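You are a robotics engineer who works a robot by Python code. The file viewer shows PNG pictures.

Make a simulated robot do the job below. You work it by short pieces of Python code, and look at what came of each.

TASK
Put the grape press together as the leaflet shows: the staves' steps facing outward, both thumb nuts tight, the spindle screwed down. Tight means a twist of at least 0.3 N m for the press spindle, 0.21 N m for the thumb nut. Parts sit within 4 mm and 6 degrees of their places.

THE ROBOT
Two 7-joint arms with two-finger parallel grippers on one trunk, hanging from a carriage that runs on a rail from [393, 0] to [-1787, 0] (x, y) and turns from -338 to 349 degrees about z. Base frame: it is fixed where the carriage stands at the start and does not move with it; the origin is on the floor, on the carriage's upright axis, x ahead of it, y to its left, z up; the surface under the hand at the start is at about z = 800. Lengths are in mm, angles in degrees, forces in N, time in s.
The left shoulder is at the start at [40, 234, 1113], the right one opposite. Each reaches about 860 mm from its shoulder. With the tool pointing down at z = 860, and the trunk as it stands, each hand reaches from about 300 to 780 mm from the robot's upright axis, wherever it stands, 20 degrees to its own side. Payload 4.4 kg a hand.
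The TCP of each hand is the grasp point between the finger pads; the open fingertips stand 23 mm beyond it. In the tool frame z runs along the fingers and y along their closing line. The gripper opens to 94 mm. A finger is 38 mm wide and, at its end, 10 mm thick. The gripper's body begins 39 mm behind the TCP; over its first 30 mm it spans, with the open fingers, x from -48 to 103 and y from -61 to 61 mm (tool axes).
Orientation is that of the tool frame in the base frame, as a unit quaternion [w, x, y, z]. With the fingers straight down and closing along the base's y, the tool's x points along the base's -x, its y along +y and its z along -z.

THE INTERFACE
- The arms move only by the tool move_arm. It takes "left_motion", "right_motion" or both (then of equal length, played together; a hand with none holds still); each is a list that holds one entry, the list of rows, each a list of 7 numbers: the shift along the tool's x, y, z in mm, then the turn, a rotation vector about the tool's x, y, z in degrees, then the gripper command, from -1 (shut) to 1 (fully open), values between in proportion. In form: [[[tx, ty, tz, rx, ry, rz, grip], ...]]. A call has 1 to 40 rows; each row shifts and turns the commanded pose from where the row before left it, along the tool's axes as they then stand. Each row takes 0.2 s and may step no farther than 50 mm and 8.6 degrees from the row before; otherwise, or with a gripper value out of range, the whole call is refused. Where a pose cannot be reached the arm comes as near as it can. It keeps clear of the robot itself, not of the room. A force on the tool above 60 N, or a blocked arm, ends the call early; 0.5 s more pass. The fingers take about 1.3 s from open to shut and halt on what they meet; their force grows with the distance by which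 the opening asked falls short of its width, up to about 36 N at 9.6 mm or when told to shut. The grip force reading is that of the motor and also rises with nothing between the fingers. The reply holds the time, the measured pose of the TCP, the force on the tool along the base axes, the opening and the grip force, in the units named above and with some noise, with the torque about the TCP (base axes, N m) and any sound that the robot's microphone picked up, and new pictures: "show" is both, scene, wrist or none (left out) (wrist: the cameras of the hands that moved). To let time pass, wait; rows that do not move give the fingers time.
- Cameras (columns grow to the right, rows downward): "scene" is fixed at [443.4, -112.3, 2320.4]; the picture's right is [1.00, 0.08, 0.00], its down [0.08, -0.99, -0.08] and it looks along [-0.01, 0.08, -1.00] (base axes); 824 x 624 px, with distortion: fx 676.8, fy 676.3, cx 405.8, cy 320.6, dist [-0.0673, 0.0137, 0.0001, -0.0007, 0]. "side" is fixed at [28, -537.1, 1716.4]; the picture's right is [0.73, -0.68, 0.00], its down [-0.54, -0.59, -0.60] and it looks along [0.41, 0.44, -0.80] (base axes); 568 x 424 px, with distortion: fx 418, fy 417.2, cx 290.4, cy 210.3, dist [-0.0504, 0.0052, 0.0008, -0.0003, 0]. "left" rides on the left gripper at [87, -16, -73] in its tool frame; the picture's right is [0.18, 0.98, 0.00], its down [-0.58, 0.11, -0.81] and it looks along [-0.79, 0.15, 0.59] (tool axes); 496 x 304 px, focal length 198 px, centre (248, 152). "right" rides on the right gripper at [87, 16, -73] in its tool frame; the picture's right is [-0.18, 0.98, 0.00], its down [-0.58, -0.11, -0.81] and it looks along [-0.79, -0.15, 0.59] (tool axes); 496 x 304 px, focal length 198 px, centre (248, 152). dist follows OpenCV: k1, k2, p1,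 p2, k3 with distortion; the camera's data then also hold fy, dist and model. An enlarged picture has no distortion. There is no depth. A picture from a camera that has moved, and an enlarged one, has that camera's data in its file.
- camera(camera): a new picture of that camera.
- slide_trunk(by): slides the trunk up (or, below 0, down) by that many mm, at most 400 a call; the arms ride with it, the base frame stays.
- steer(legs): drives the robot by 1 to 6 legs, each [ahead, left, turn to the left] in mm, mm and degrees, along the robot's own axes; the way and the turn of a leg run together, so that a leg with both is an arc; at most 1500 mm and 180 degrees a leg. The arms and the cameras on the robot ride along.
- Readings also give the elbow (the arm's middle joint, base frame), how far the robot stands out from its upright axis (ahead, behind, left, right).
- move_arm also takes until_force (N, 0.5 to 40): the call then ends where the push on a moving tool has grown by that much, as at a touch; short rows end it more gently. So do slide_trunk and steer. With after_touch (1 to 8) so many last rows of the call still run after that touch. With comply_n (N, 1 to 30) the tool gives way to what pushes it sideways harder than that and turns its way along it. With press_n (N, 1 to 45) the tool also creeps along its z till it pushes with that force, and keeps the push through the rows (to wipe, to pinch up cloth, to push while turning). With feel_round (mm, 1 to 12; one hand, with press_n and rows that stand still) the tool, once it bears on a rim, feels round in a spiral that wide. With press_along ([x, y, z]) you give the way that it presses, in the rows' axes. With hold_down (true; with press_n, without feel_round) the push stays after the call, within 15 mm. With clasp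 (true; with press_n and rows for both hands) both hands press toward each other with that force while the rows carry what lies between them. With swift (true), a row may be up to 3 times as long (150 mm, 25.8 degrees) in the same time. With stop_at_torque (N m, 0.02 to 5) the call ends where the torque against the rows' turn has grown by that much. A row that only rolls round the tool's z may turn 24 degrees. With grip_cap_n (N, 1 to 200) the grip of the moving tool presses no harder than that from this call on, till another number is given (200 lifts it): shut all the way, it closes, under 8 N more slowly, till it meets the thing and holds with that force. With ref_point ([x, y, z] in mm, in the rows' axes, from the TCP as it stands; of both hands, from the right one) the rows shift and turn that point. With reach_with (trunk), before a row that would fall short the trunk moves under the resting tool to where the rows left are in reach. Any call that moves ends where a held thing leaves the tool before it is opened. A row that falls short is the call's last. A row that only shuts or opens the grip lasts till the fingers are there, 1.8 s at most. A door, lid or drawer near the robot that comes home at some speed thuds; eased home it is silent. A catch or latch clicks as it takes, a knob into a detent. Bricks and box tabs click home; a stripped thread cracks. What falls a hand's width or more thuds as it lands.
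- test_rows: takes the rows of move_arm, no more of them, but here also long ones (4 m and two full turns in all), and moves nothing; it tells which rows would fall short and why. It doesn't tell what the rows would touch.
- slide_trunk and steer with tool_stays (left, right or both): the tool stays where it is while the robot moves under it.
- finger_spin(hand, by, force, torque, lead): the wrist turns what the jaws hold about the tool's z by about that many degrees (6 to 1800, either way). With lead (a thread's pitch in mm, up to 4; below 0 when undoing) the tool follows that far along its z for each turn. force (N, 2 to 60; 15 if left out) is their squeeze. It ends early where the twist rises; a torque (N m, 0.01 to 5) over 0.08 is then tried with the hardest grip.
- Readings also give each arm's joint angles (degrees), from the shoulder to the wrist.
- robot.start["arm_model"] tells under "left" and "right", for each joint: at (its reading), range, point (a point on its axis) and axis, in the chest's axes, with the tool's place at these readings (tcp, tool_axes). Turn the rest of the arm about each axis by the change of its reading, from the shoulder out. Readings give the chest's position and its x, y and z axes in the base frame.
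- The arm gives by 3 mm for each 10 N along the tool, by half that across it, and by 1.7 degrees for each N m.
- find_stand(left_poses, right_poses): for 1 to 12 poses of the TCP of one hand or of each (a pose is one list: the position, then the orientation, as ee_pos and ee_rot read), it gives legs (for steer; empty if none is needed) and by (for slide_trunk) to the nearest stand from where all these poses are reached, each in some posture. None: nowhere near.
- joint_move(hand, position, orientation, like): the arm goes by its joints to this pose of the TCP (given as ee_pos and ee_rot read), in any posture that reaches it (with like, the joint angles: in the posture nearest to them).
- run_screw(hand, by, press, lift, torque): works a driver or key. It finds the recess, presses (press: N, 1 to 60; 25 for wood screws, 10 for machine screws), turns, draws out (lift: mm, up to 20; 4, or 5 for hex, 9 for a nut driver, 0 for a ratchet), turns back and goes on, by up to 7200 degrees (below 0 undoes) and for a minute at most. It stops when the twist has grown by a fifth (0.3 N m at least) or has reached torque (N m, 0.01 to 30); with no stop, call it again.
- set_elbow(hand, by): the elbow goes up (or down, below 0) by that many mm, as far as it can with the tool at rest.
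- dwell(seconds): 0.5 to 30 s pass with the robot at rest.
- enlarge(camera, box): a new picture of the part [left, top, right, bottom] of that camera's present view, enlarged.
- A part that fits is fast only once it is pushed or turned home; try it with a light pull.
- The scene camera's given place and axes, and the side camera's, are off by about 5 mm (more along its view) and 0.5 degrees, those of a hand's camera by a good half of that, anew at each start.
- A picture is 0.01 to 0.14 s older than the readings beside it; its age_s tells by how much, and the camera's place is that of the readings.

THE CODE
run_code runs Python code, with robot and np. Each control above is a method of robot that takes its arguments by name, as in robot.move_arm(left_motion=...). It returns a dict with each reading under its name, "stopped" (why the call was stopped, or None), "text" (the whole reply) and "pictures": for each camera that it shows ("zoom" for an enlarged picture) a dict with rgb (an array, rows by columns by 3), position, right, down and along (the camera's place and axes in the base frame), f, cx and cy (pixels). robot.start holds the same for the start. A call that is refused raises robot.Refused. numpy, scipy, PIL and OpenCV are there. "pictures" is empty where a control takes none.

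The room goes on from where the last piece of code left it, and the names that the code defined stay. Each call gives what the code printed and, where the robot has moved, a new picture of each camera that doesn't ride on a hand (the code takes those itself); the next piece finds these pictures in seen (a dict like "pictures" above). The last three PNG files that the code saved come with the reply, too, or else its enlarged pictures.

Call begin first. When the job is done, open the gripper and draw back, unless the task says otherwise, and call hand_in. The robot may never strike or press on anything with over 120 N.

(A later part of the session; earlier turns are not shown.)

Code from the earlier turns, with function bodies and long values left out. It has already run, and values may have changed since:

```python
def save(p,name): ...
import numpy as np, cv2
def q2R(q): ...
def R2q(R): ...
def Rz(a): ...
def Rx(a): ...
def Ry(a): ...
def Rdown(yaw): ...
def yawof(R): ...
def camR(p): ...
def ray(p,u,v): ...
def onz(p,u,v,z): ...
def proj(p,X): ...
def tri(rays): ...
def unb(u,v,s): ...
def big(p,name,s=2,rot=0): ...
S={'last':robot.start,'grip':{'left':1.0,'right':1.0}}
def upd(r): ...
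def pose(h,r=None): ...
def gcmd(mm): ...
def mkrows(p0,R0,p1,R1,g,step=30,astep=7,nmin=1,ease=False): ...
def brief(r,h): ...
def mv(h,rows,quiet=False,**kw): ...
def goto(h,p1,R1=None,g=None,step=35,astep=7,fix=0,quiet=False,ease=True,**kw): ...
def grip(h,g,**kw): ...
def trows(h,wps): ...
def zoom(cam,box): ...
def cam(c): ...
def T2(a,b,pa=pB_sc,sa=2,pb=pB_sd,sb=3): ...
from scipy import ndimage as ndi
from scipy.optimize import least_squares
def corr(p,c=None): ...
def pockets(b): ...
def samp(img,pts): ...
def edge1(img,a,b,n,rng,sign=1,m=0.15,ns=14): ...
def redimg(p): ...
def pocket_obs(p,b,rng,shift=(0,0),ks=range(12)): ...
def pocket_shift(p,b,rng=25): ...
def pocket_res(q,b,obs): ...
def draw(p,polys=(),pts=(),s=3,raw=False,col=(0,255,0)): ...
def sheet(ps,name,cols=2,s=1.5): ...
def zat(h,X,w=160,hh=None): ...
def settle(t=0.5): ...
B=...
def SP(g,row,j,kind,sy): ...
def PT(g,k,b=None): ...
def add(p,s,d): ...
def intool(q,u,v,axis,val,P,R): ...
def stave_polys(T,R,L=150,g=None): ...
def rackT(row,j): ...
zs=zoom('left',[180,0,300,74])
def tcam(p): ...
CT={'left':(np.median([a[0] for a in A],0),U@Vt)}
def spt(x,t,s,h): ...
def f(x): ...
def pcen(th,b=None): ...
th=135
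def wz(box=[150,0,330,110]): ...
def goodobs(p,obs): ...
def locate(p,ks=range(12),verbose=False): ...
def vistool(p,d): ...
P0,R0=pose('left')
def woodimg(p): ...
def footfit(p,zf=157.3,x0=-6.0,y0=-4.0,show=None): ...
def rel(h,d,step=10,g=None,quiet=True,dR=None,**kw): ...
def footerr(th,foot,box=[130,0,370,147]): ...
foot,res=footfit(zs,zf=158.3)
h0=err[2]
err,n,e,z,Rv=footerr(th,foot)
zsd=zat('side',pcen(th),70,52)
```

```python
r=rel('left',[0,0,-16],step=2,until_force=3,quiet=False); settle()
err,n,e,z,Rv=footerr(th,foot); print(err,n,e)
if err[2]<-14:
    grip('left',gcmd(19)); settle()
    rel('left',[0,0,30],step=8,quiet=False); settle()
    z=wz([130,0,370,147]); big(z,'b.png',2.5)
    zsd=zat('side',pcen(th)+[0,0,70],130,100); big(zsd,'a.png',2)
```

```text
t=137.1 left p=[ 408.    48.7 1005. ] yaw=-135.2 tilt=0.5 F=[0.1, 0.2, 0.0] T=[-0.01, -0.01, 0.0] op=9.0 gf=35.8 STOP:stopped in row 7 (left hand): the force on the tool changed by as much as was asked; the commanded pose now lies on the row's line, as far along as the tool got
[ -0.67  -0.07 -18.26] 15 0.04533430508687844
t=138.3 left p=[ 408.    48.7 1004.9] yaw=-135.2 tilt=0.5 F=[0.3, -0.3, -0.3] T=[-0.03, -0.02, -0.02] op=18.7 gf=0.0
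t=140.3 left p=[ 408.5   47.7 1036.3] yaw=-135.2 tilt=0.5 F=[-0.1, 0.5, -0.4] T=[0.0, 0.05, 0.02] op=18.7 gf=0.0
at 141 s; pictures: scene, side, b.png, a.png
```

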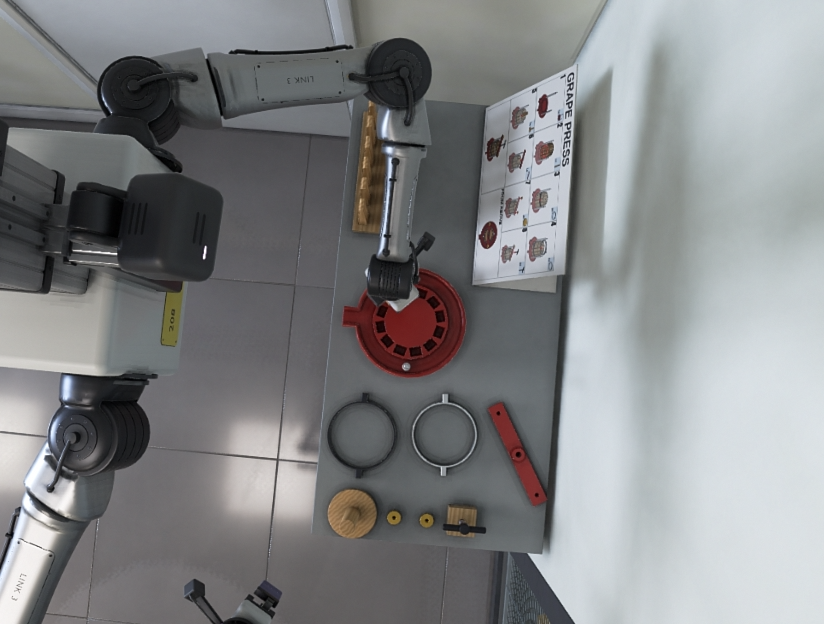

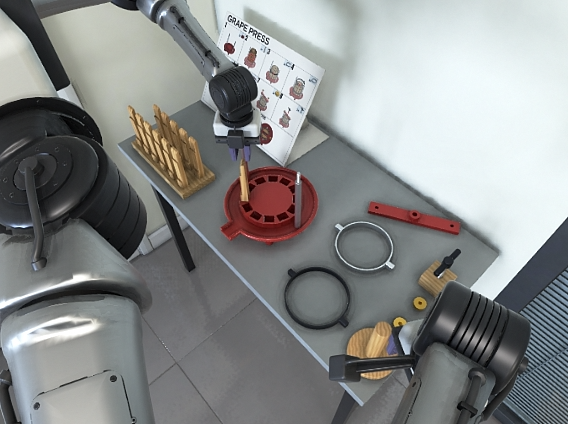

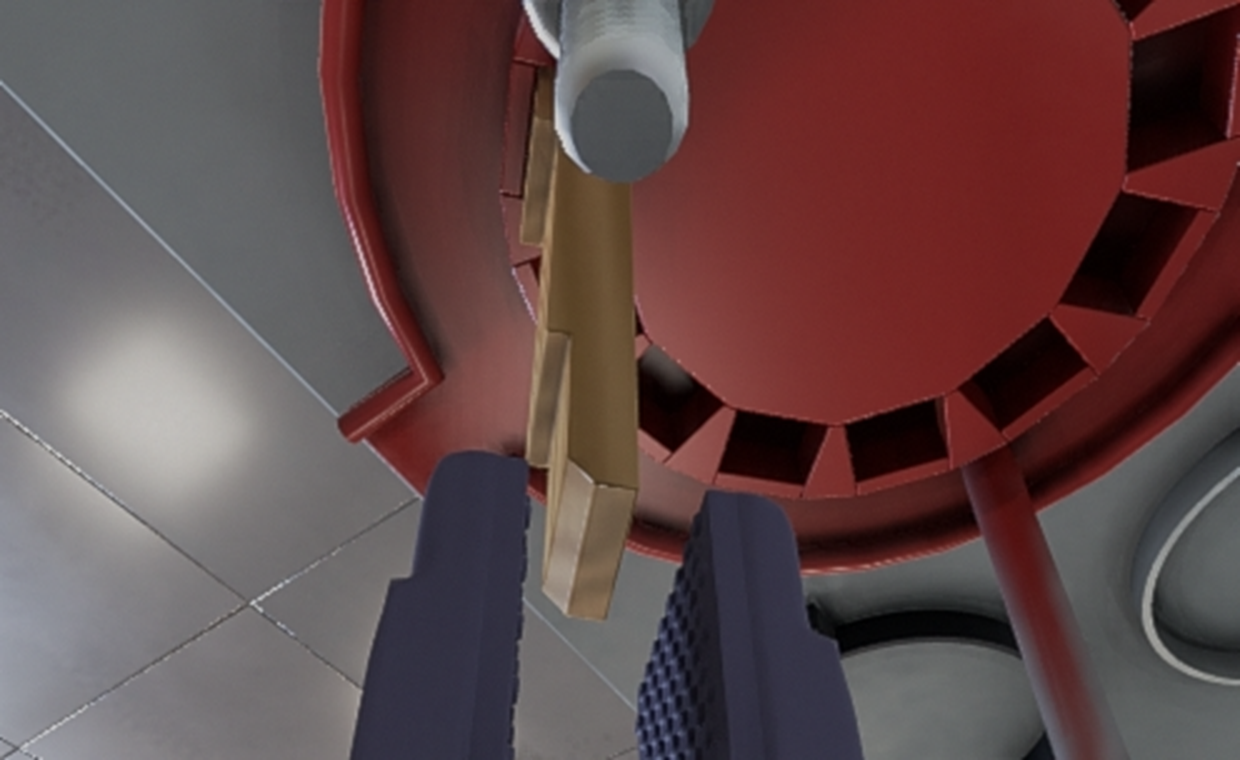

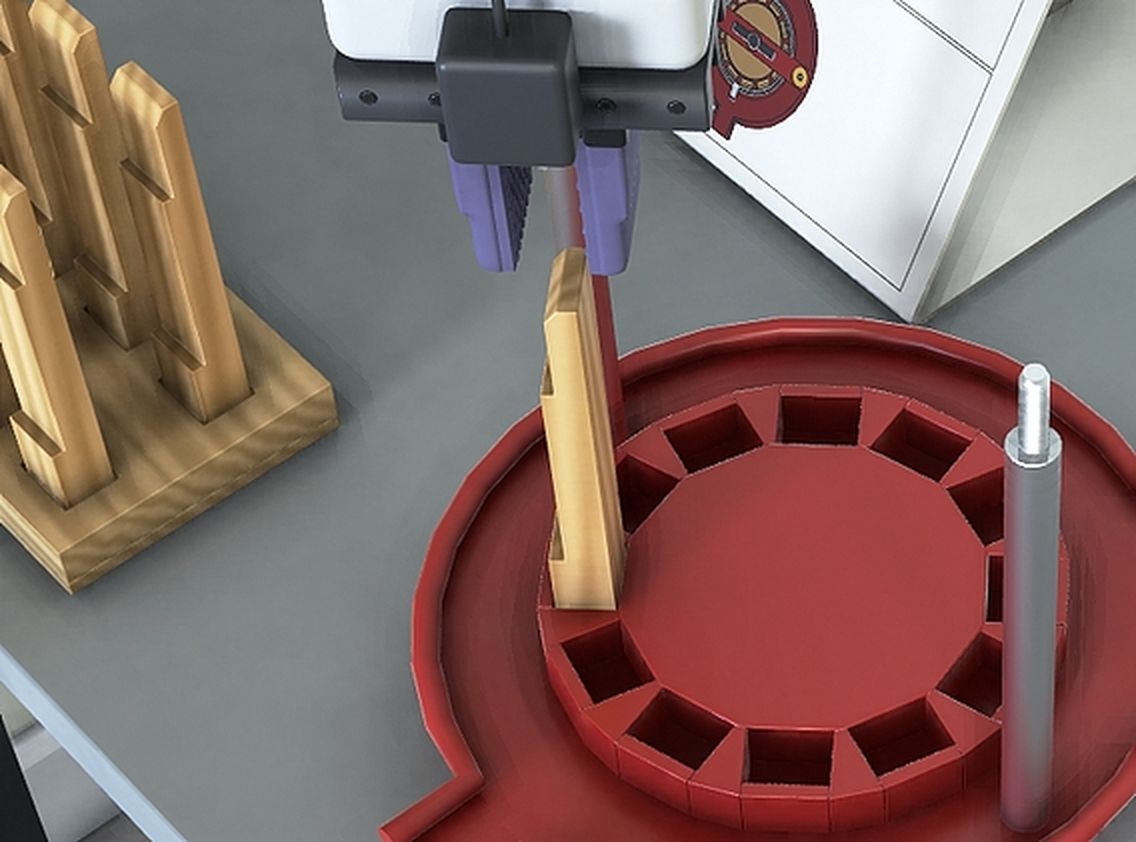

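```python
filled={135}
def kof(th): return int(round((th-15)/30))%12
def tp_obs(p,th,h,d,rng):
    pp=dict(p); pp['position']=np.array(p['position'])+d; q=corr(pp); c=pockets(B)[kof(th)]; img=redimg(p); out=[]
    ell=max(1.8,0.3+0.34*h); t=(c[3]-c[0])/np.linalg.norm(c[3]-c[0]); cen=proj(q,c.mean(0))[0]
    e_=(c[1]-c[0])
    for nm,A_,B_ in [('n1',c[0]+0.1*e_,c[0]+0.5*e_),('n2',c[0]+0.5*e_,c[0]+0.9*e_),('out',c[1]+0.7*t,c[1]+ell*t),('in',c[0]+0.7*t,c[0]+ell*t)]:
        a,b=proj(q,[A_,B_]); n=np.array([b[1]-a[1],a[0]-b[0]]); n/=np.linalg.norm(n)
        if n@((a+b)/2-cen)<0: n=-n
        e=edge1(img,a,b,n,rng,m=0.0,ns=8)
        if e and e[1]>5 and goodobs(p,[(0,0,e[0],n)]): out.append((nm,A_,B_,e[0],n))
    return out
def seg_res(q,obs):
    out=[]
    for nm,A_,B_,pt,n in obs:
        a,b=proj(q,[A_,B_]); m=np.array([b[1]-a[1],a[0]-b[0]]); m/=np.linalg.norm(m)
        out.append((m if m@n>0 else -m)@(pt-a))
    return np.array(out)
def locate2(zh,th,h,d0):
    d=d0.copy(); q=corr(zh)
    for rng in (9,5,3):
        o=tp_obs(zh,th,h,d,rng)
        def f(x):
            qq=dict(q); qq['position']=q['position']+x; return np.r_[seg_res(qq,o),(x-d0)*[0.2,0.2,3]]
        s=least_squares(f,d); d=s.x
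    return d,[x[0] for x in o]
def fix(th,foot,verbose=True):
    z=wz([150,0,420,165]); ks=[k for k in range(12) if (15+30*k) not in filled and k!=kof(th)]
    d,n,e=locate(z,ks=ks)
    Pv,Rv=vistool(z,d); e1=Pv+Rv@foot-pcen(th)
    zh=wz([190,0,290,61]); d0=d+np.array(z['position'])-np.array(zh['position'])
    d2,nm=locate2(zh,th,e1[2],d0); Pv2,_=vistool(zh,d2); e2=Pv2+Rv@foot-pcen(th)
    if verbose: print('  ring',Rv.T@e1,n,round(e,2),'| pocket',Rv.T@e2,nm)
    S['z']=z;S['zh']=zh
    return e1,n,e2,nm,Rv
def pick(row,j,xo=6.0,dz=9.5):
    T=rackT(row,j); P=T+np.array([-5+1.3,xo,dz])
    goto('left',[P[0]+20,P[1],1130],-90,g=gcmd(30),quiet=True)
    goto('left',P+[0,0,30],-90,quiet=True); 
    r=goto('left',P,-90,step=8,until_force=5,quiet=True,ease=False)
    if r['stopped']: return None
    r=grip('left',-1,quiet=True); settle(); zg=pose('left')[0][2]; op=S['last']['left_opening']
    r=rel('left',[0,0,24],step=6,until_force=8)
    if r['stopped']: return None
    rel('left',[0,0,1135-pose('left')[0][2]],step=30)
    goto('left',[490,280,1160],-90,quiet=True); settle()
    zs=wz([180,0,300,74]); zf=zg-804.0-0.0
    zf=0.5*(zg-T[2])+0.5*dz+149.8
    ft,res=footfit(zs,zf=zf,x0=-xo); ft[0]-=0.4; S['zs']=zs
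    print('picked',row,j,'opening',op,'zg',zg,'foot',ft,res); return ft
def hover(th,foot,h=8):
    yaw=th+90
    while yaw>80: yaw-=360
    Rt=Rdown(yaw+B[3]); Pt=pcen(th)+[0,0,h]-Rt@foot
    y0=-90; n=int(np.ceil(abs(yaw-y0)/90+1e-6))
    goto('left',[470,190,1228],y0+(yaw-y0)*0.4,quiet=True)
    goto('left',[Pt[0],Pt[1],1228],Rt,quiet=True)
    goto('left',[Pt[0],Pt[1],1185],Rt,quiet=True)
    r=goto('left',Pt+[0,0,12],Rt,step=25,quiet=True)
    r=goto('left',Pt,Rt,step=6,ease=False,until_force=4); settle(); return r
r=goto('left',[420,120,1130],-110,quiet=True)
foot=pick(1,4); th=105
if foot is not None:
    hover(th,foot); fix(th,foot); sheet([S['z'],S['zh'],S['zs']],'a.png',2,1.6)
```

```text
picked 1 4 opening 9.0 zg 965.0 foot [ -6.55  -3.39 159.24] [ 0.11 -0.62 -0.59]
t=163.1 left p=[ 436.2   64.1 1033.5] yaw=-165.1 tilt=0.2 F=[0.9, 0.2, 1.0] T=[-0.01, 0.0, -0.01] op=9.0 gf=36.0
  ring [-1.67 -4.23 -9.32] 21 0.06 | pocket [-1.86 -4.23 -9.32] ['n1', 'n2']
at 164 s; pictures: scene, side, a.png
```

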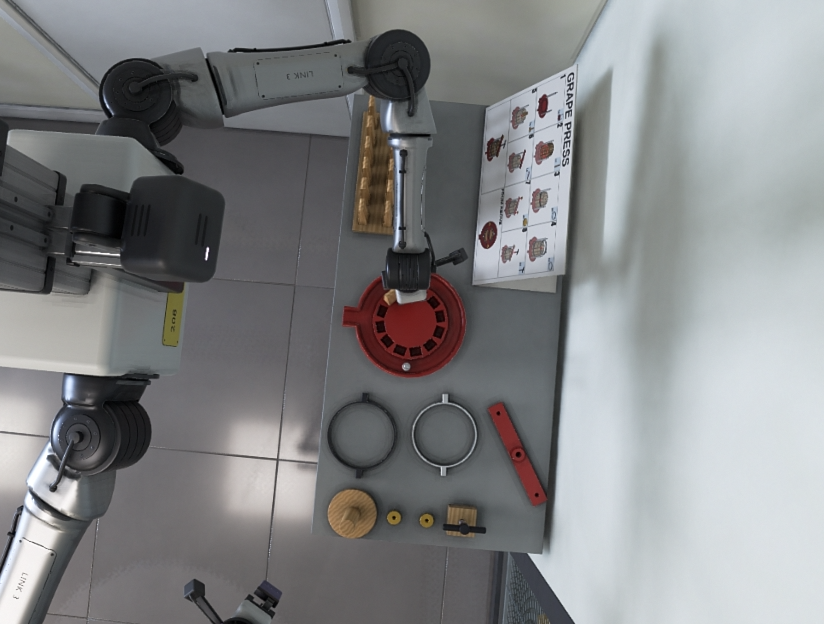

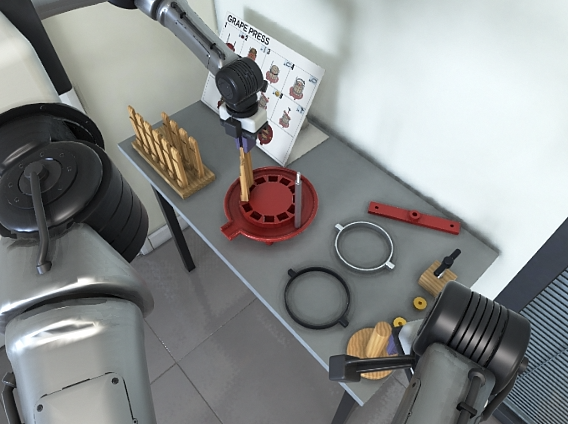

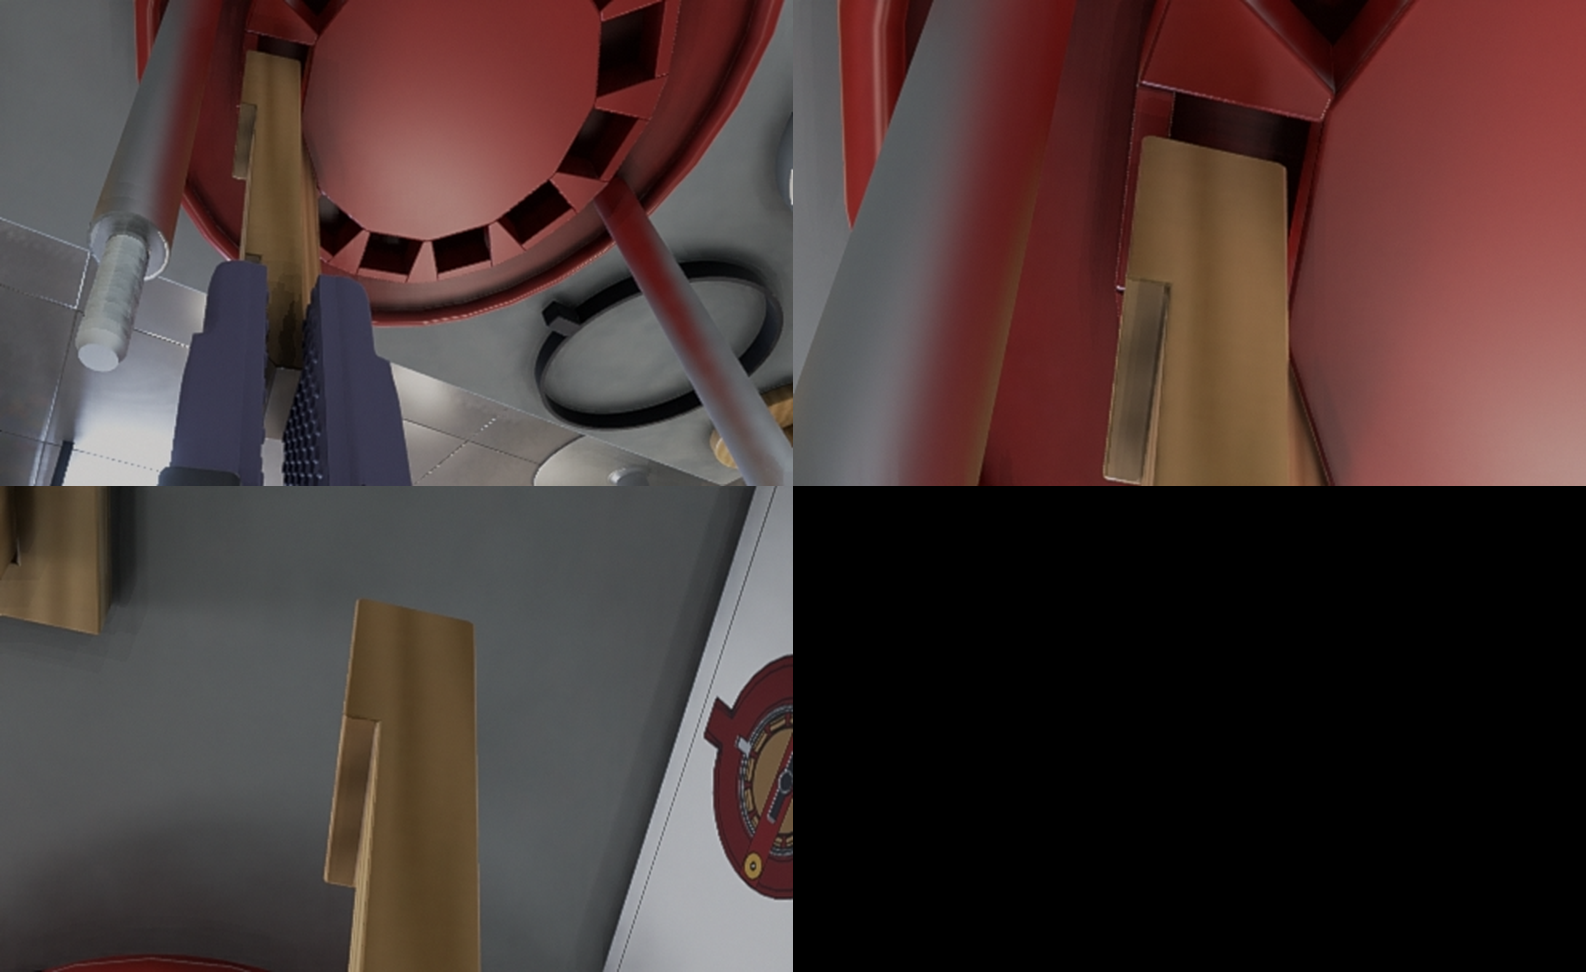

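```python
def basecheck():
    p=zoom('side',[225,160,315,230]); p['cam']='side'
    o=goodobs(p,pocket_obs(p,B,5,ks=[k for k in range(12) if (15+30*k) not in filled]))
    s=least_squares(lambda x:pocket_res(corr(p),np.r_[x[:2],B[2],x[2],B[4:]],o),[B[0],B[1],B[3]],loss='cauchy',f_scale=0.5); print('base by side camera',s.x,len(o)); return p
p=basecheck(); draw(p,pockets(B),s=2.5).save('a.png')
r=settle(); print(r['text'])
z=S['z']; print(z['position'], vistool(z,np.zeros(3))[0], locate(z))
```

```text
base by side camera [446.53   1.14   0.06] 34
t: 164.1
left_ee_pos: [435.7, 63.8, 1033.6]
left_ee_rot: [-0.002, 0.992, 0.13, 0.0]
left_force: [-0.3, 0.1, -0.8]
left_mean force: [0.33, -0.01, -0.18]
left_wrist_torque: [0.03, 0.0, 0.0]
left_opening: 9.0
left_finger_force: 35.9
left_joint angles: [78.4, 23.9, -111.1, 104.3, 72.3, -68.6, -79.3]
left_elbow: [382.3, 357.0, 1323.7]
right_ee_pos: [230.4, -539.0, 1199.3]
right_ee_rot: [0.001, 0.257, 0.966, 0.001]
right_force: [1.0, 0.0, 0.2]
right_mean force: [-0.01, 0.15, 0.06]
right_wrist_torque: [-0.01, 0.0, -0.02]
right_opening: 93.7
right_finger_force: 0.2
right_joint angles: [96.9, 115.8, -102.9, 128.8, 83.4, -86.7, 43.3]
right_elbow: [-94.2, -584.0, 1384.0]
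trunk travel left (down, up): [-544.0, 226.0]
robot x, y, heading: [0.8, 2.2, -0.1]
stands out: [545.0, 158.0, 431.0, 649.0]
chest position: [-0.7, -0.5, 1407.7]
chest axes: [[1.0, 0.0, 0.0], [0.0, 1.0, 0.0], [0.0, 0.0, 1.0]]
[ 517.4  102.4 1106.7] [ 436.94   64.58 1033.06] (array([-1.96,  1.38,  0.75]), 22, 0.060673658601158684)
at 164 s; pictures: scene, side, a.png
```

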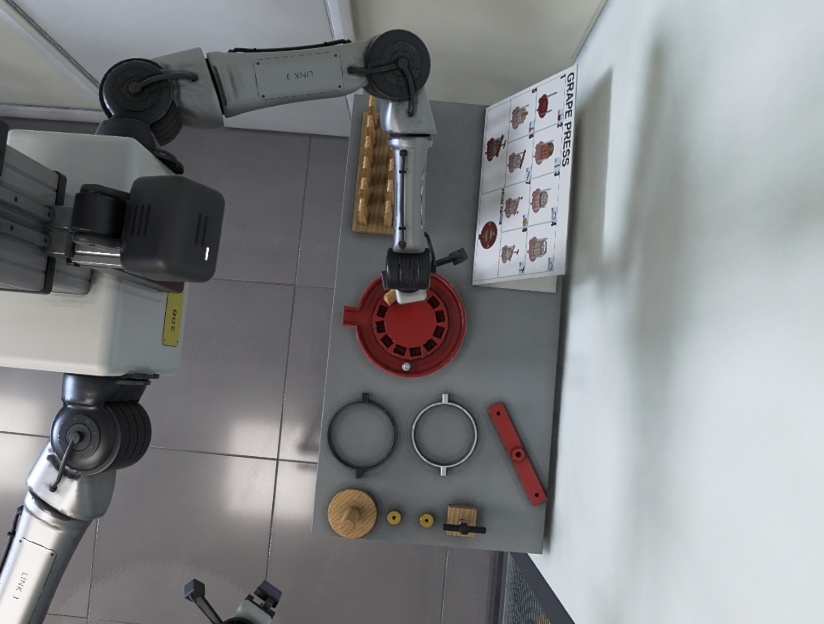

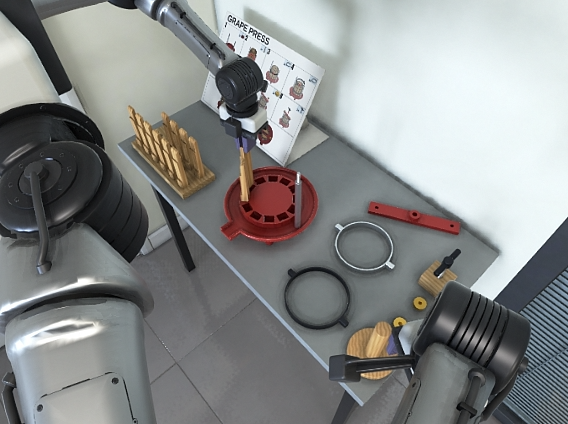

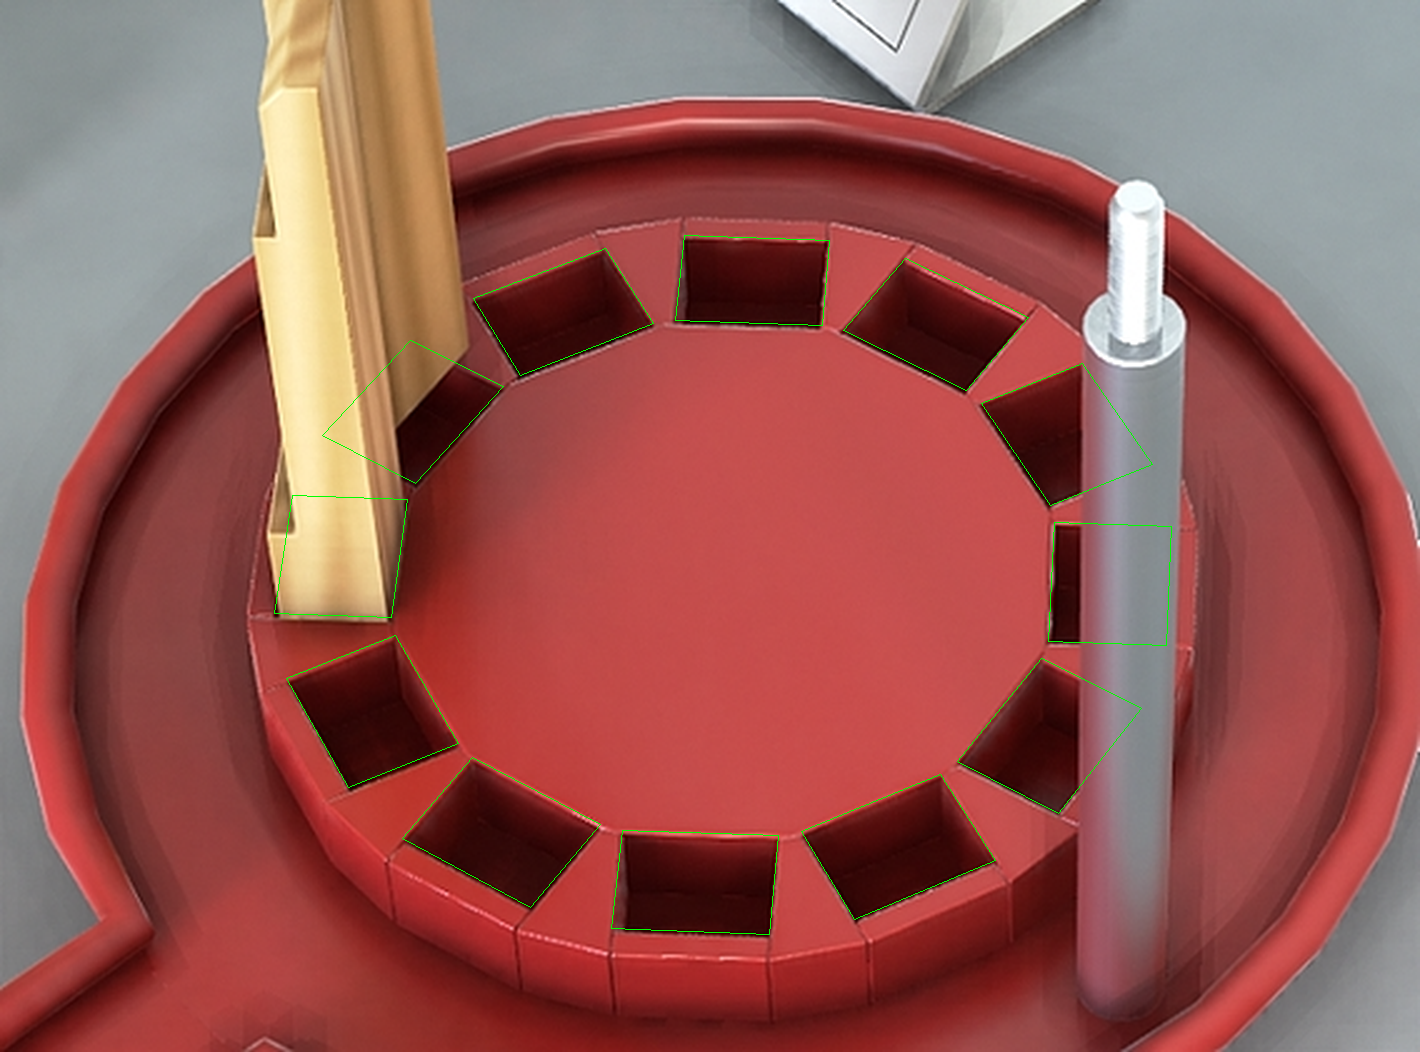

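```python
def best(th,foot,verbose=True):
    e1,n,e2,nm,Rv=fix(th,foot,verbose)
    if n>=8:
        e=e1.copy()
        if len(nm)>=3 and np.abs(e1-e2).max()<1: e[:2]=0.5*(e1+e2)[:2]
        return e,True
    return e2,(('n1' in nm or 'n2' in nm) and ('in' in nm or 'out' in nm))
def align(th,foot,h=5,tol=0.4,nmax=6):
    for i in range(nmax):
        e,ok=best(th,foot)
        if not ok or np.abs(e[:2]).max()>7: print('no fix'); return None
        if np.linalg.norm(e[:2])<tol and abs(e[2]-h)<2: return e
        k=1.0 if np.linalg.norm(e[:2])>1.2 else 0.7
        rel('left',[-k*e[0],-k*e[1],(h-e[2]) if abs(e[2]-h)>=1.5 else 0],step=3); settle()
    e,ok=best(th,foot)
    return e if np.linalg.norm(e[:2])<0.8 else None
def insert(th,foot,tries=3,h=5,op=19):
    for t in range(tries):
        e=align(th,foot,h)
        if e is None: return False
        z0=pose('left')[0][2]
        r=rel('left',[0,0,-e[2]-21],step=2.5,until_force=3); settle()
        depth=z0-pose('left')[0][2]-e[2]; print('depth',round(depth,1),S['last']['left_mean force'])
        if depth>15:
            grip('left',gcmd(op),quiet=True); settle()
            rel('left',[0,0,24],step=6); filled.add(th); return True
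        if depth>3: return False
        rel('left',[0,0,h]); settle()
    return False
print(insert(th,foot)); settle()
z=wz([130,0,370,147]); big(z,'a.png',2)
```

```text
ring [-1.65 -4.17 -9.35] 21 0.07 | pocket [-1.86 -4.17 -9.35] ['n1', 'n2']
  ring [-0.01 -0.1  -5.08] 22 0.06 | pocket [-0.13 -0.1  -5.08] ['n1', 'n2']
t=168.3 left p=[ 438.2   61.8 1006.2] yaw=-165.2 tilt=0.4 F=[1.0, 0.4, 0.7] T=[0.02, 0.01, -0.02] op=9.0 gf=35.8 STOP:stopped in row 11 (left hand): the force on the tool changed by as much as was asked; the commanded pose now lies on the row's line, as far along as the tool got
depth 17.3 [0.25, 0.21, 0.73]
True
at 172 s; pictures: scene, side, a.png
```

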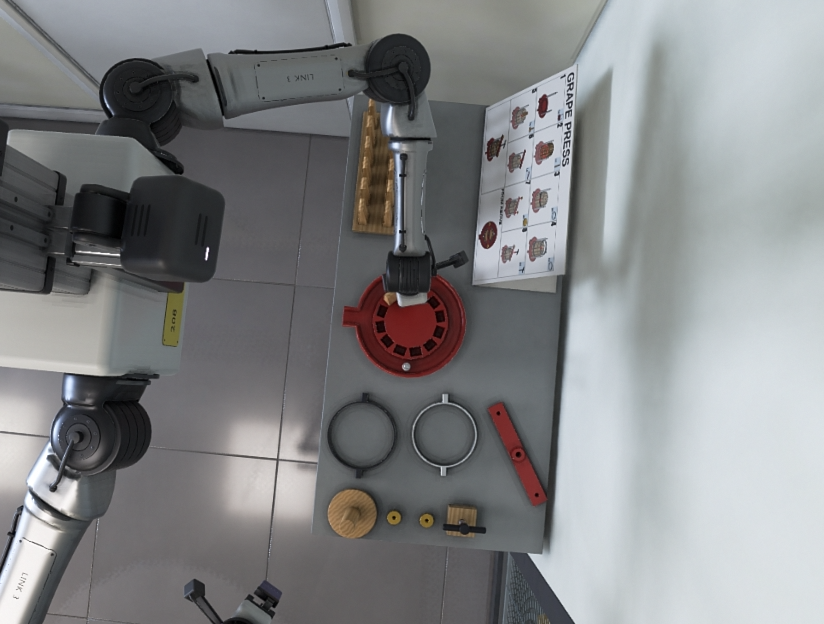

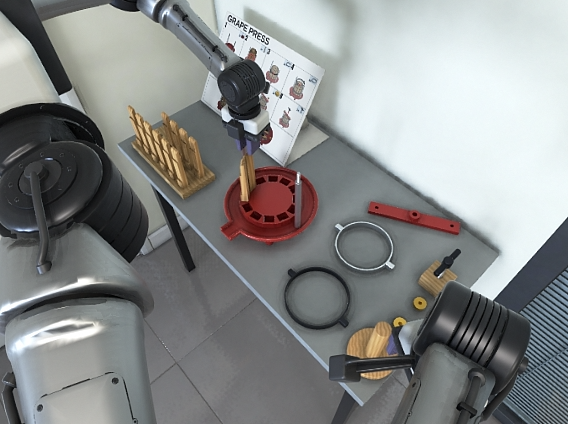

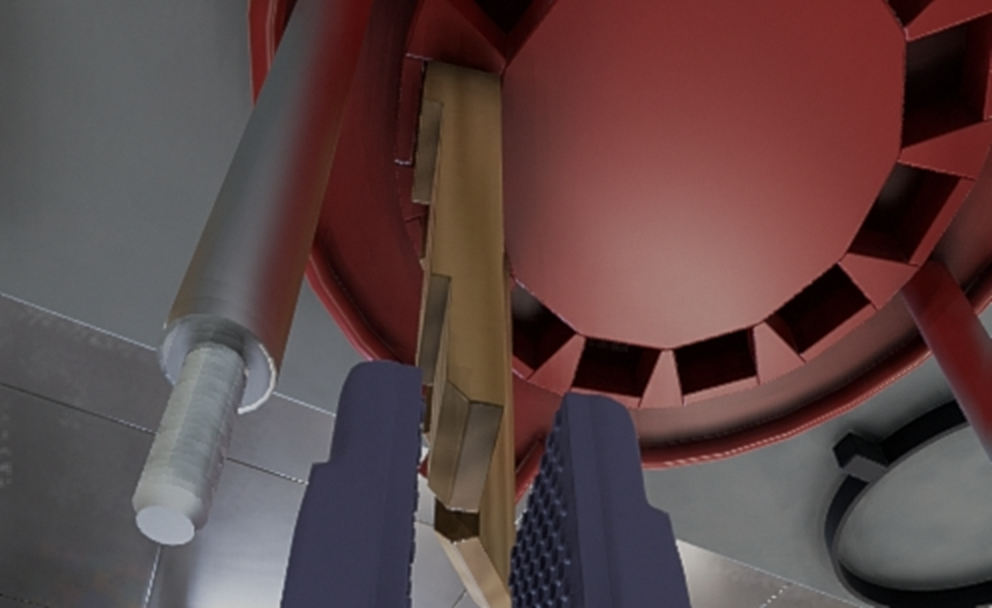

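```python
def leave():
    P,R=pose('left'); rel('left',[0,0,1130-P[2]],step=25)
    y=yawof(R); 
    if y>85: y-=360
    goto('left',[430,200,1130],-90+(y+90)*0.4,quiet=True)
def do(row,j,th):
    global foot
    leave()
    foot=pick(row,j)
    if foot is None or abs(foot[0]+6.5)>3 or abs(foot[1]+3.8)>2 or not 8<S['last']['left_opening']<10.5: print('pick trouble'); return False
    r=hover(th,foot)
    if r.get('stopped'): return False
    ok=insert(th,foot); settle(); S['after']=wz([130,0,370,147]); print('==',th,ok); return ok
pics=[]
for row,j,th in [(1,3,75),(1,2,45)]:
    ok=do(row,j,th); pics+=[S['zh'],S['after']]
    if not ok: break
sheet(pics,'a.png',2,1.5)
```

```text
picked 1 3 opening 9.0 zg 966.4 foot [ -5.28  -4.16 159.94] [ 0.11 -0.61 -0.58]
t=196.3 left p=[ 469.3   59.1 1031.6] yaw=164.6 tilt=0.3 F=[0.5, -0.4, -0.2] T=[-0.05, -0.02, -0.03] op=9.0 gf=36.3
  ring [-1.47 -1.72 -6.99] 18 0.14 | pocket [-1.51 -1.72 -6.99] ['n1', 'n2']
  ring [ 0.16 -0.27 -5.22] 18 0.11 | pocket [ 0.11 -0.27 -5.22] ['n1', 'n2']
t=200.9 left p=[ 470.4   57.2 1007.7] yaw=164.6 tilt=0.3 F=[-0.2, 0.0, 0.3] T=[0.09, -0.02, -0.02] op=9.0 gf=35.7 STOP:stopped in row 11 (left hand): the force on the tool changed by as much as was asked; the commanded pose now lies on the row's line, as far along as the tool got
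depth 16.1 [0.67, -0.04, 0.23]
== 75 True
picked 1 2 opening 8.7 zg 965.1 foot [ -7.    -3.17 159.29] [ 0.14 -0.76 -0.72]
t=230.5 left p=[ 495.5   42.1 1032.8] yaw=134.7 tilt=0.3 F=[-0.5, 0.3, 0.7] T=[0.0, 0.0, 0.0] op=8.7 gf=35.6
  ring [-3.26 -0.75 -8.91] 15 0.11 | pocket [-3.41 -0.89 -8.88] ['n1', 'n2', 'out', 'in']
  ring [ 0.53 -0.33 -4.91] 17 0.07 | pocket [ 0.49 -0.65 -4.86] ['n1', 'n2', 'out', 'in']
  ring [-0.19  0.43 -4.72] 17 0.08 | pocket [-0.24  0.43 -4.72] ['n1', 'n2']
  ring [-0.17  0.4  -4.75] 17 0.08 | pocket [-0.21  0.4  -4.75] ['n1', 'n2']
  ring [ 0.4  -0.31 -4.7 ] 17 0.07 | pocket [ 0.47 -0.6  -4.65] ['n1', 'n2', 'out', 'in']
  ring [-0.38  0.54 -4.28] 17 0.06 | pocket [-0.34  0.54 -4.28] ['n1', 'n2']
  ring [ 0.45 -0.34 -4.39] 17 0.06 | pocket [ 0.37 -0.59 -4.34] ['n1', 'n2', 'out', 'in']
t=238.2 left p=[ 497.7   38.4 1024.4] yaw=134.7 tilt=0.3 F=[-0.4, -0.7, 0.3] T=[-0.05, -0.01, 0.04] op=8.7 gf=36.0 STOP:stopped in row 4 (left hand): the force on the tool changed by as much as was asked; the commanded pose now lies on the row's line, as far along as the tool got
depth -0.5 [0.02, -0.09, -0.28]
  ring [ 0.3  -0.16 -4.18] 17 0.07 | pocket [ 0.22 -0.39 -4.14] ['n1', 'n2', 'out', 'in']
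t=241.0 left p=[ 498.2   38.5 1024.6] yaw=134.7 tilt=0.3 F=[1.1, -0.5, 0.6] T=[-0.01, 0.03, -0.01] op=8.7 gf=36.4 STOP:stopped in row 4 (left hand): the force on the tool changed by as much as was asked; the commanded pose now lies on the row's line, as far along as the tool got
depth -1.1 [-0.06, 0.14, 0.3]
  ring [ 0.32 -0.07 -4.55] 17 0.08 | pocket [ 0.26 -0.07 -4.55] ['n1', 'n2']
t=243.9 left p=[ 497.3   38.8 1023.4] yaw=134.7 tilt=0.3 F=[0.1, -0.4, 0.7] T=[0.0, 0.0, 0.0] op=8.7 gf=35.9 STOP:stopped in row 4 (left hand): the force on the tool changed by as much as was asked; the commanded pose now lies on the row's line, as far along as the tool got
depth 1.2 [-0.37, -0.05, 0.45]
== 45 False
at 246 s; pictures: scene, side, a.png
```

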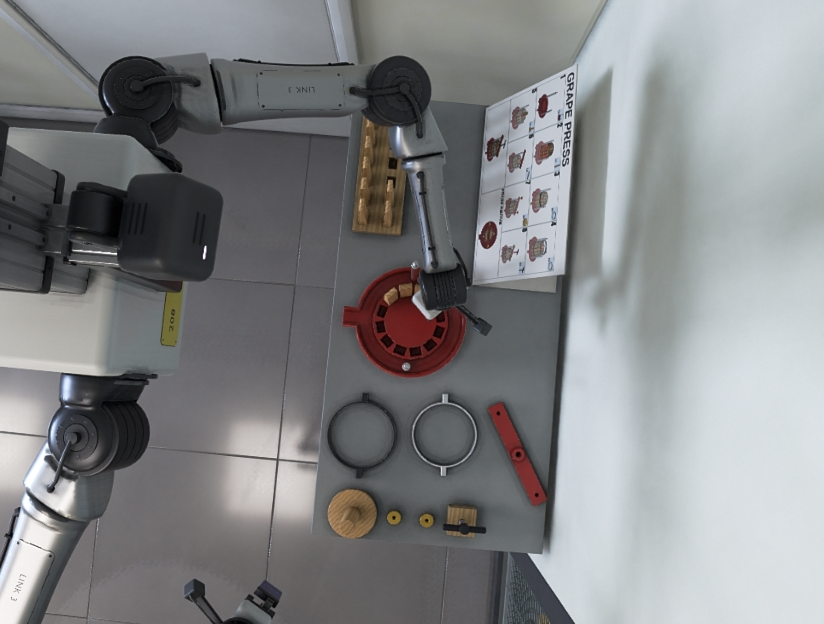

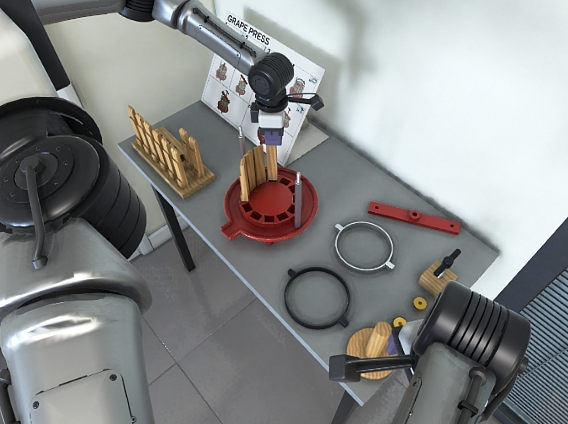

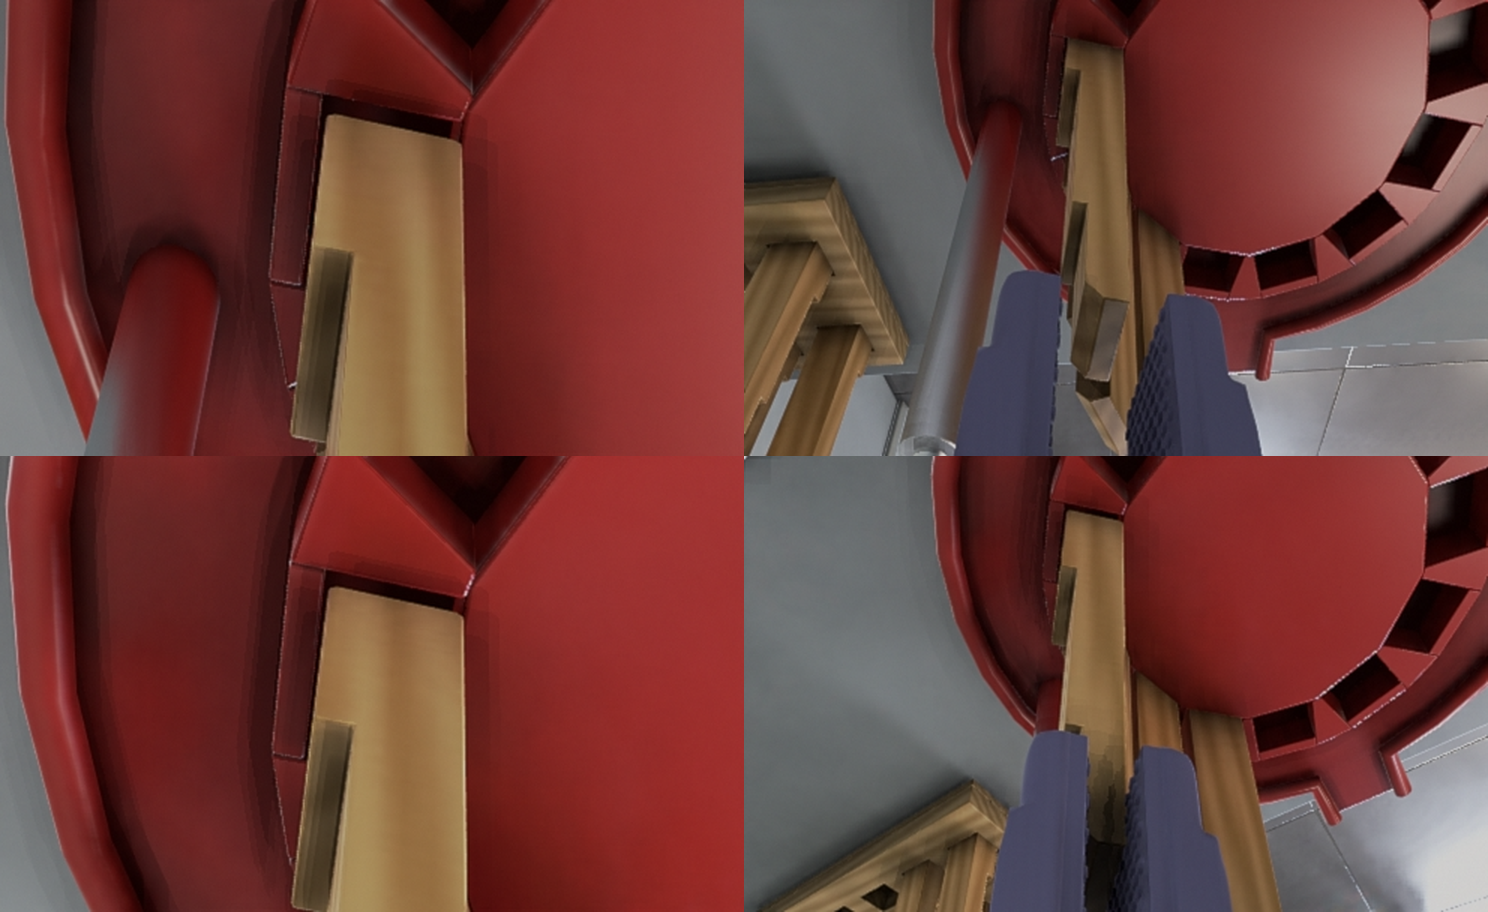

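```python
e,ok=best(th,foot)
r=rel('left',[0,0,-e[2]-3],step=1.5,until_force=2.5); settle()
e,ok=best(th,foot)
zh=wz([200,0,280,49]); big(zh,'a.png',2.5); print(footfit(zh,zf=foot[2]))
zsd=zat('side',pcen(th),60,45); big(zsd,'b.png',2.5)
```

```text
ring [-0.24  0.43 -4.04] 17 0.09 | pocket [-0.05  0.43 -4.04] ['n1', 'n2']
  ring [-0.24  0.28  2.09] 17 0.09 | pocket [-0.24  0.31  2.09] ['out']
(array([ -6.58,  -2.15, 159.29]), array([-0., -0.]))
at 248 s; pictures: scene, side, a.png, b.png
```

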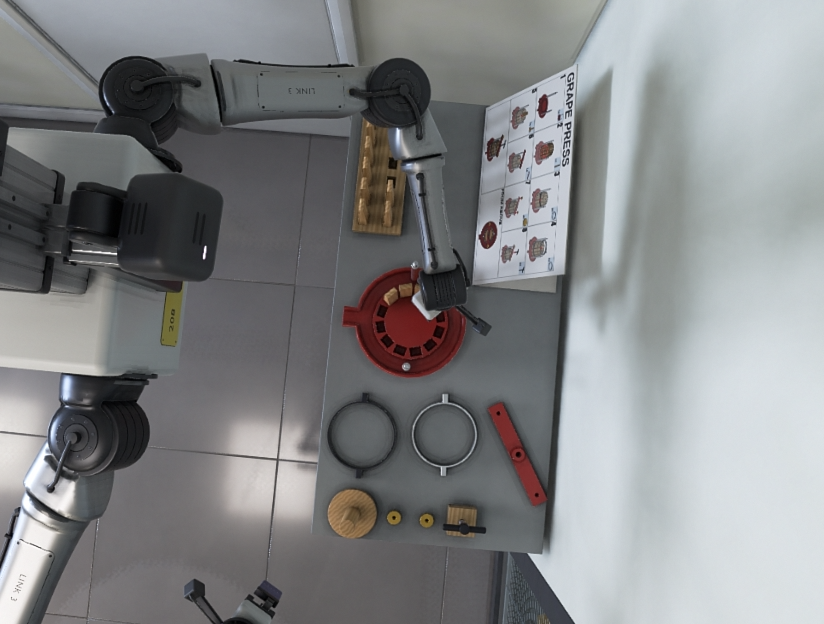

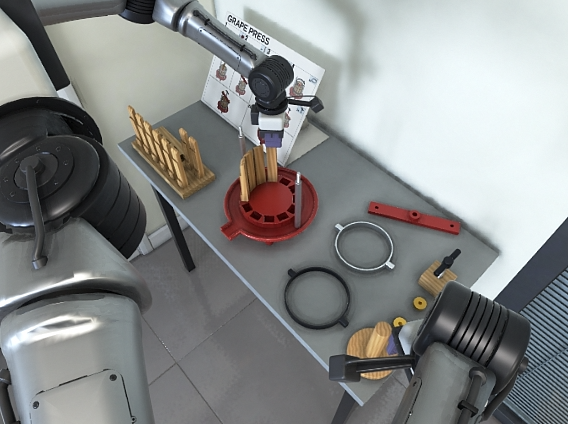

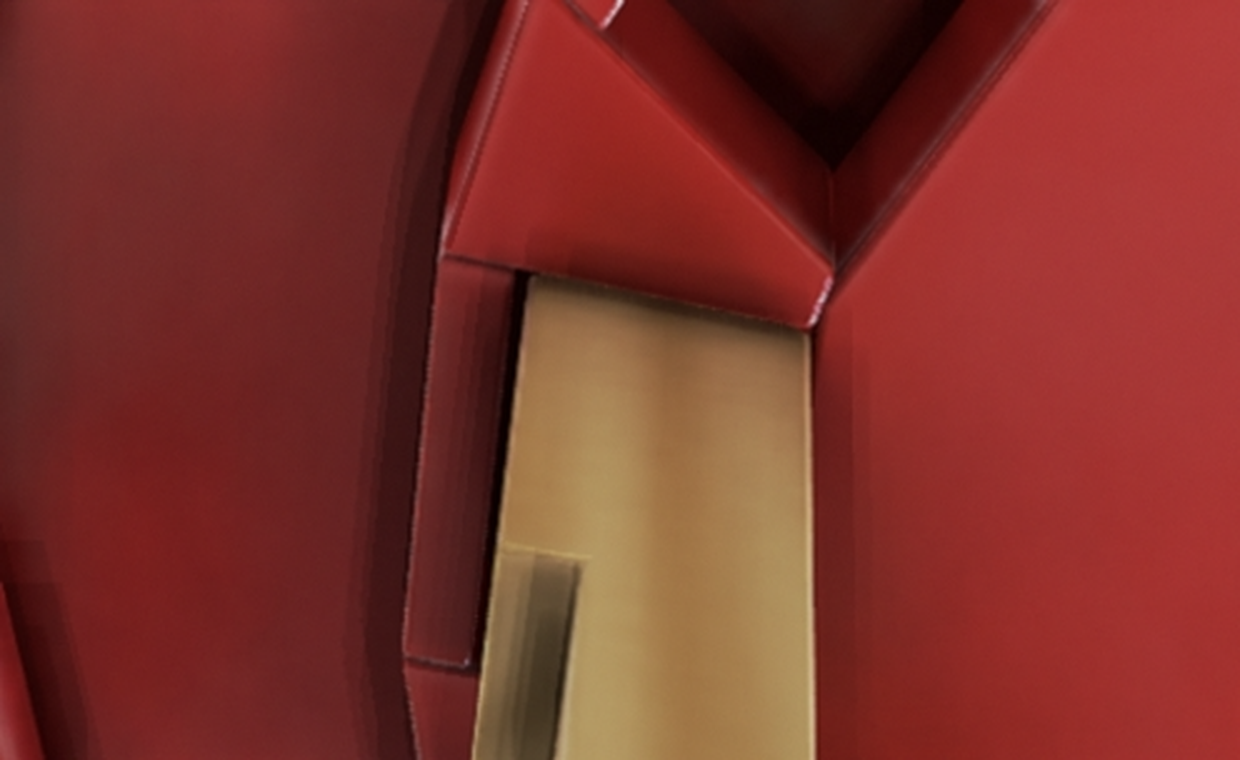

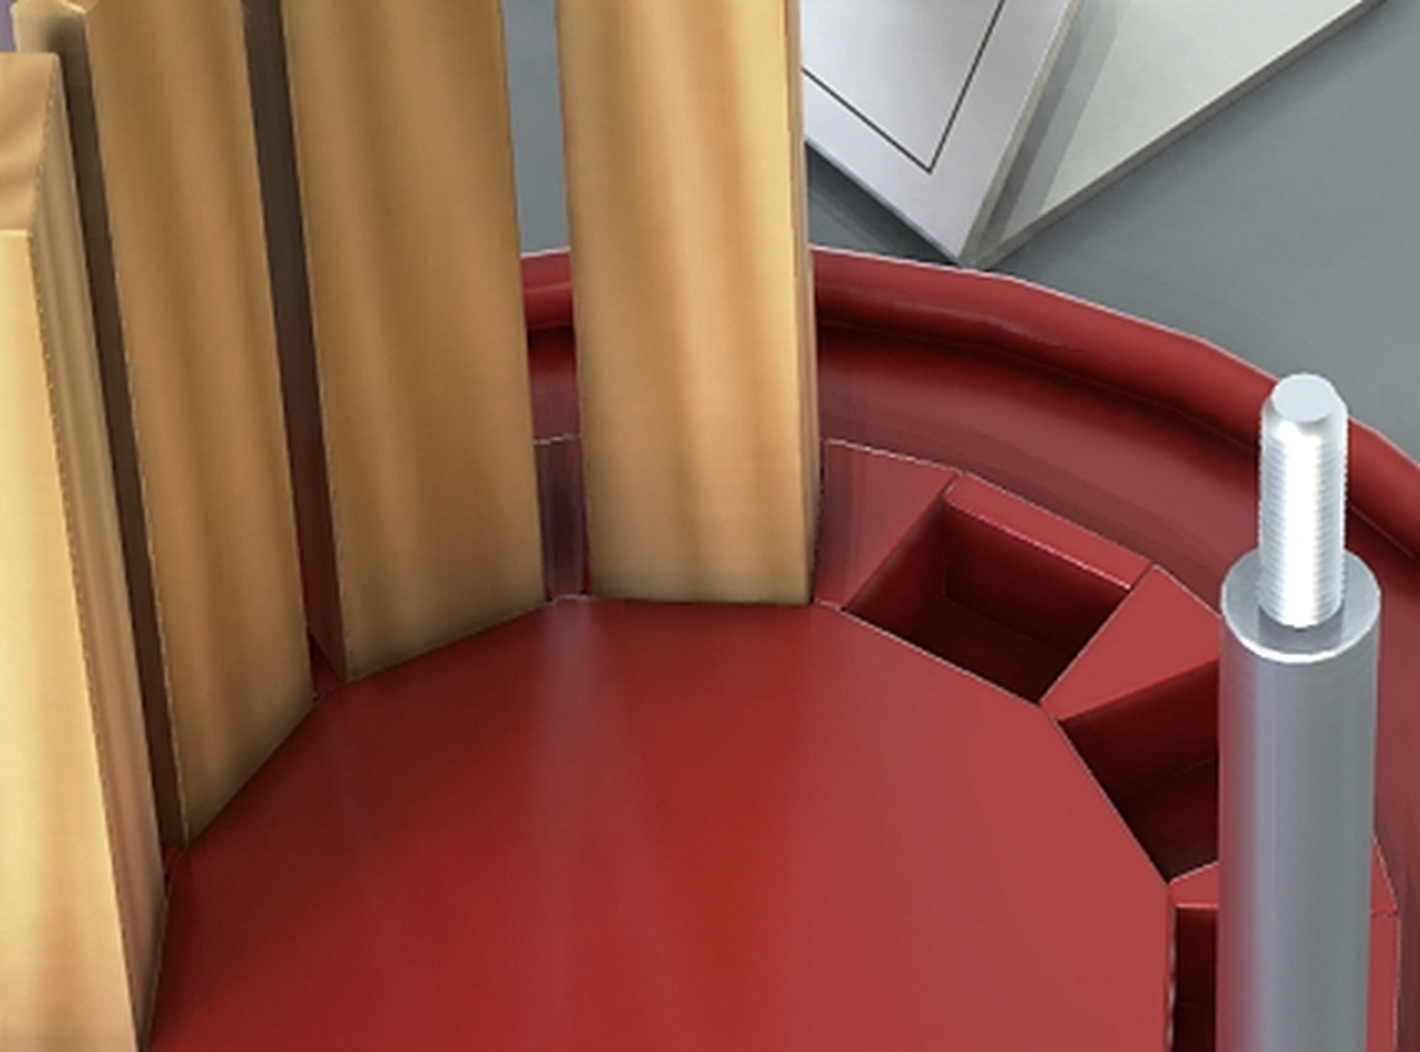

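```python
z0=pose('left')[0][2]
r=rel('left',[0,0,-19],step=2.5,until_force=3); settle(); e,ok=best(th,foot)
assert e[2]<-16
grip('left',gcmd(19),quiet=True); settle(); rel('left',[0,0,24],step=6); filled.add(th)
_pick=pick
def pick(row,j,xo=6.0,dz=9.5):
    ft=_pick(row,j,xo,dz)
    if ft is not None: ft[0]+=0.5
    return ft
def insert(th,foot,tries=5,h=4,op=19):
    offs=[(0,0),(0.5,0),(-0.5,0),(0,0.4),(0,-0.4)]
    for t in range(tries):
        ft=foot+np.r_[offs[t%5],0]
        e=align(th,ft,h,tol=0.45,nmax=5)
        if e is None: return False
        z0=pose('left')[0][2]
        r=rel('left',[0,0,-e[2]-21],step=2.5,until_force=3); settle()
        depth=z0-pose('left')[0][2]-e[2]; print('depth',round(depth,1),S['last']['left_mean force'])
        if depth>15:
            grip('left',gcmd(op),quiet=True); settle()
            rel('left',[0,0,24],step=6); filled.add(th); return True
        if depth>3: return False
        rel('left',[0,0,h]); settle()
    return False
pics=[]
for row,j,th in [(1,1,15),(1,0,345)]:
    ok=do(row,j,th); pics+=[S['zh'],S['after']]
    if not ok: break
sheet(pics,'a.png',2,1.5)
```

```text
t=250.0 left p=[ 497.3   39.5 1006.3] yaw=134.7 tilt=0.3 F=[0.4, -0.1, 1.0] T=[0.05, 0.0, -0.04] op=8.7 gf=36.2 STOP:stopped in row 8 (left hand): the force on the tool changed by as much as was asked; the commanded pose now lies on the row's line, as far along as the tool got
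  ring [-0.02 -0.27 18.12] 18 0.14 | pocket [-0.02 -0.35 18.22] ['out', 'in']
picked 1 1 opening 8.8 zg 966.6 foot [ -7.2   -3.09 160.04] [ 0.11 -0.6  -0.58]
t=278.3 left p=[ 506.4   24.3 1208.2] yaw=110.6 tilt=0.3 F=[-0.5, 0.0, 0.1] T=[-0.02, 0.01, 0.01] op=8.8 gf=36.4 | left hand out of reach, approached as far as the arm can: row 3 (row 3: joint 7 at its end (1 is at the shoulder); short by 7.0 mm and 1.0 degrees)
  ring [ -15.95   -3.22 -183.73] 5 0.11 | pocket [ -15.95   -3.22 -183.73] []
no fix
== 15 False
at 279 s; pictures: scene, side, a.png
```

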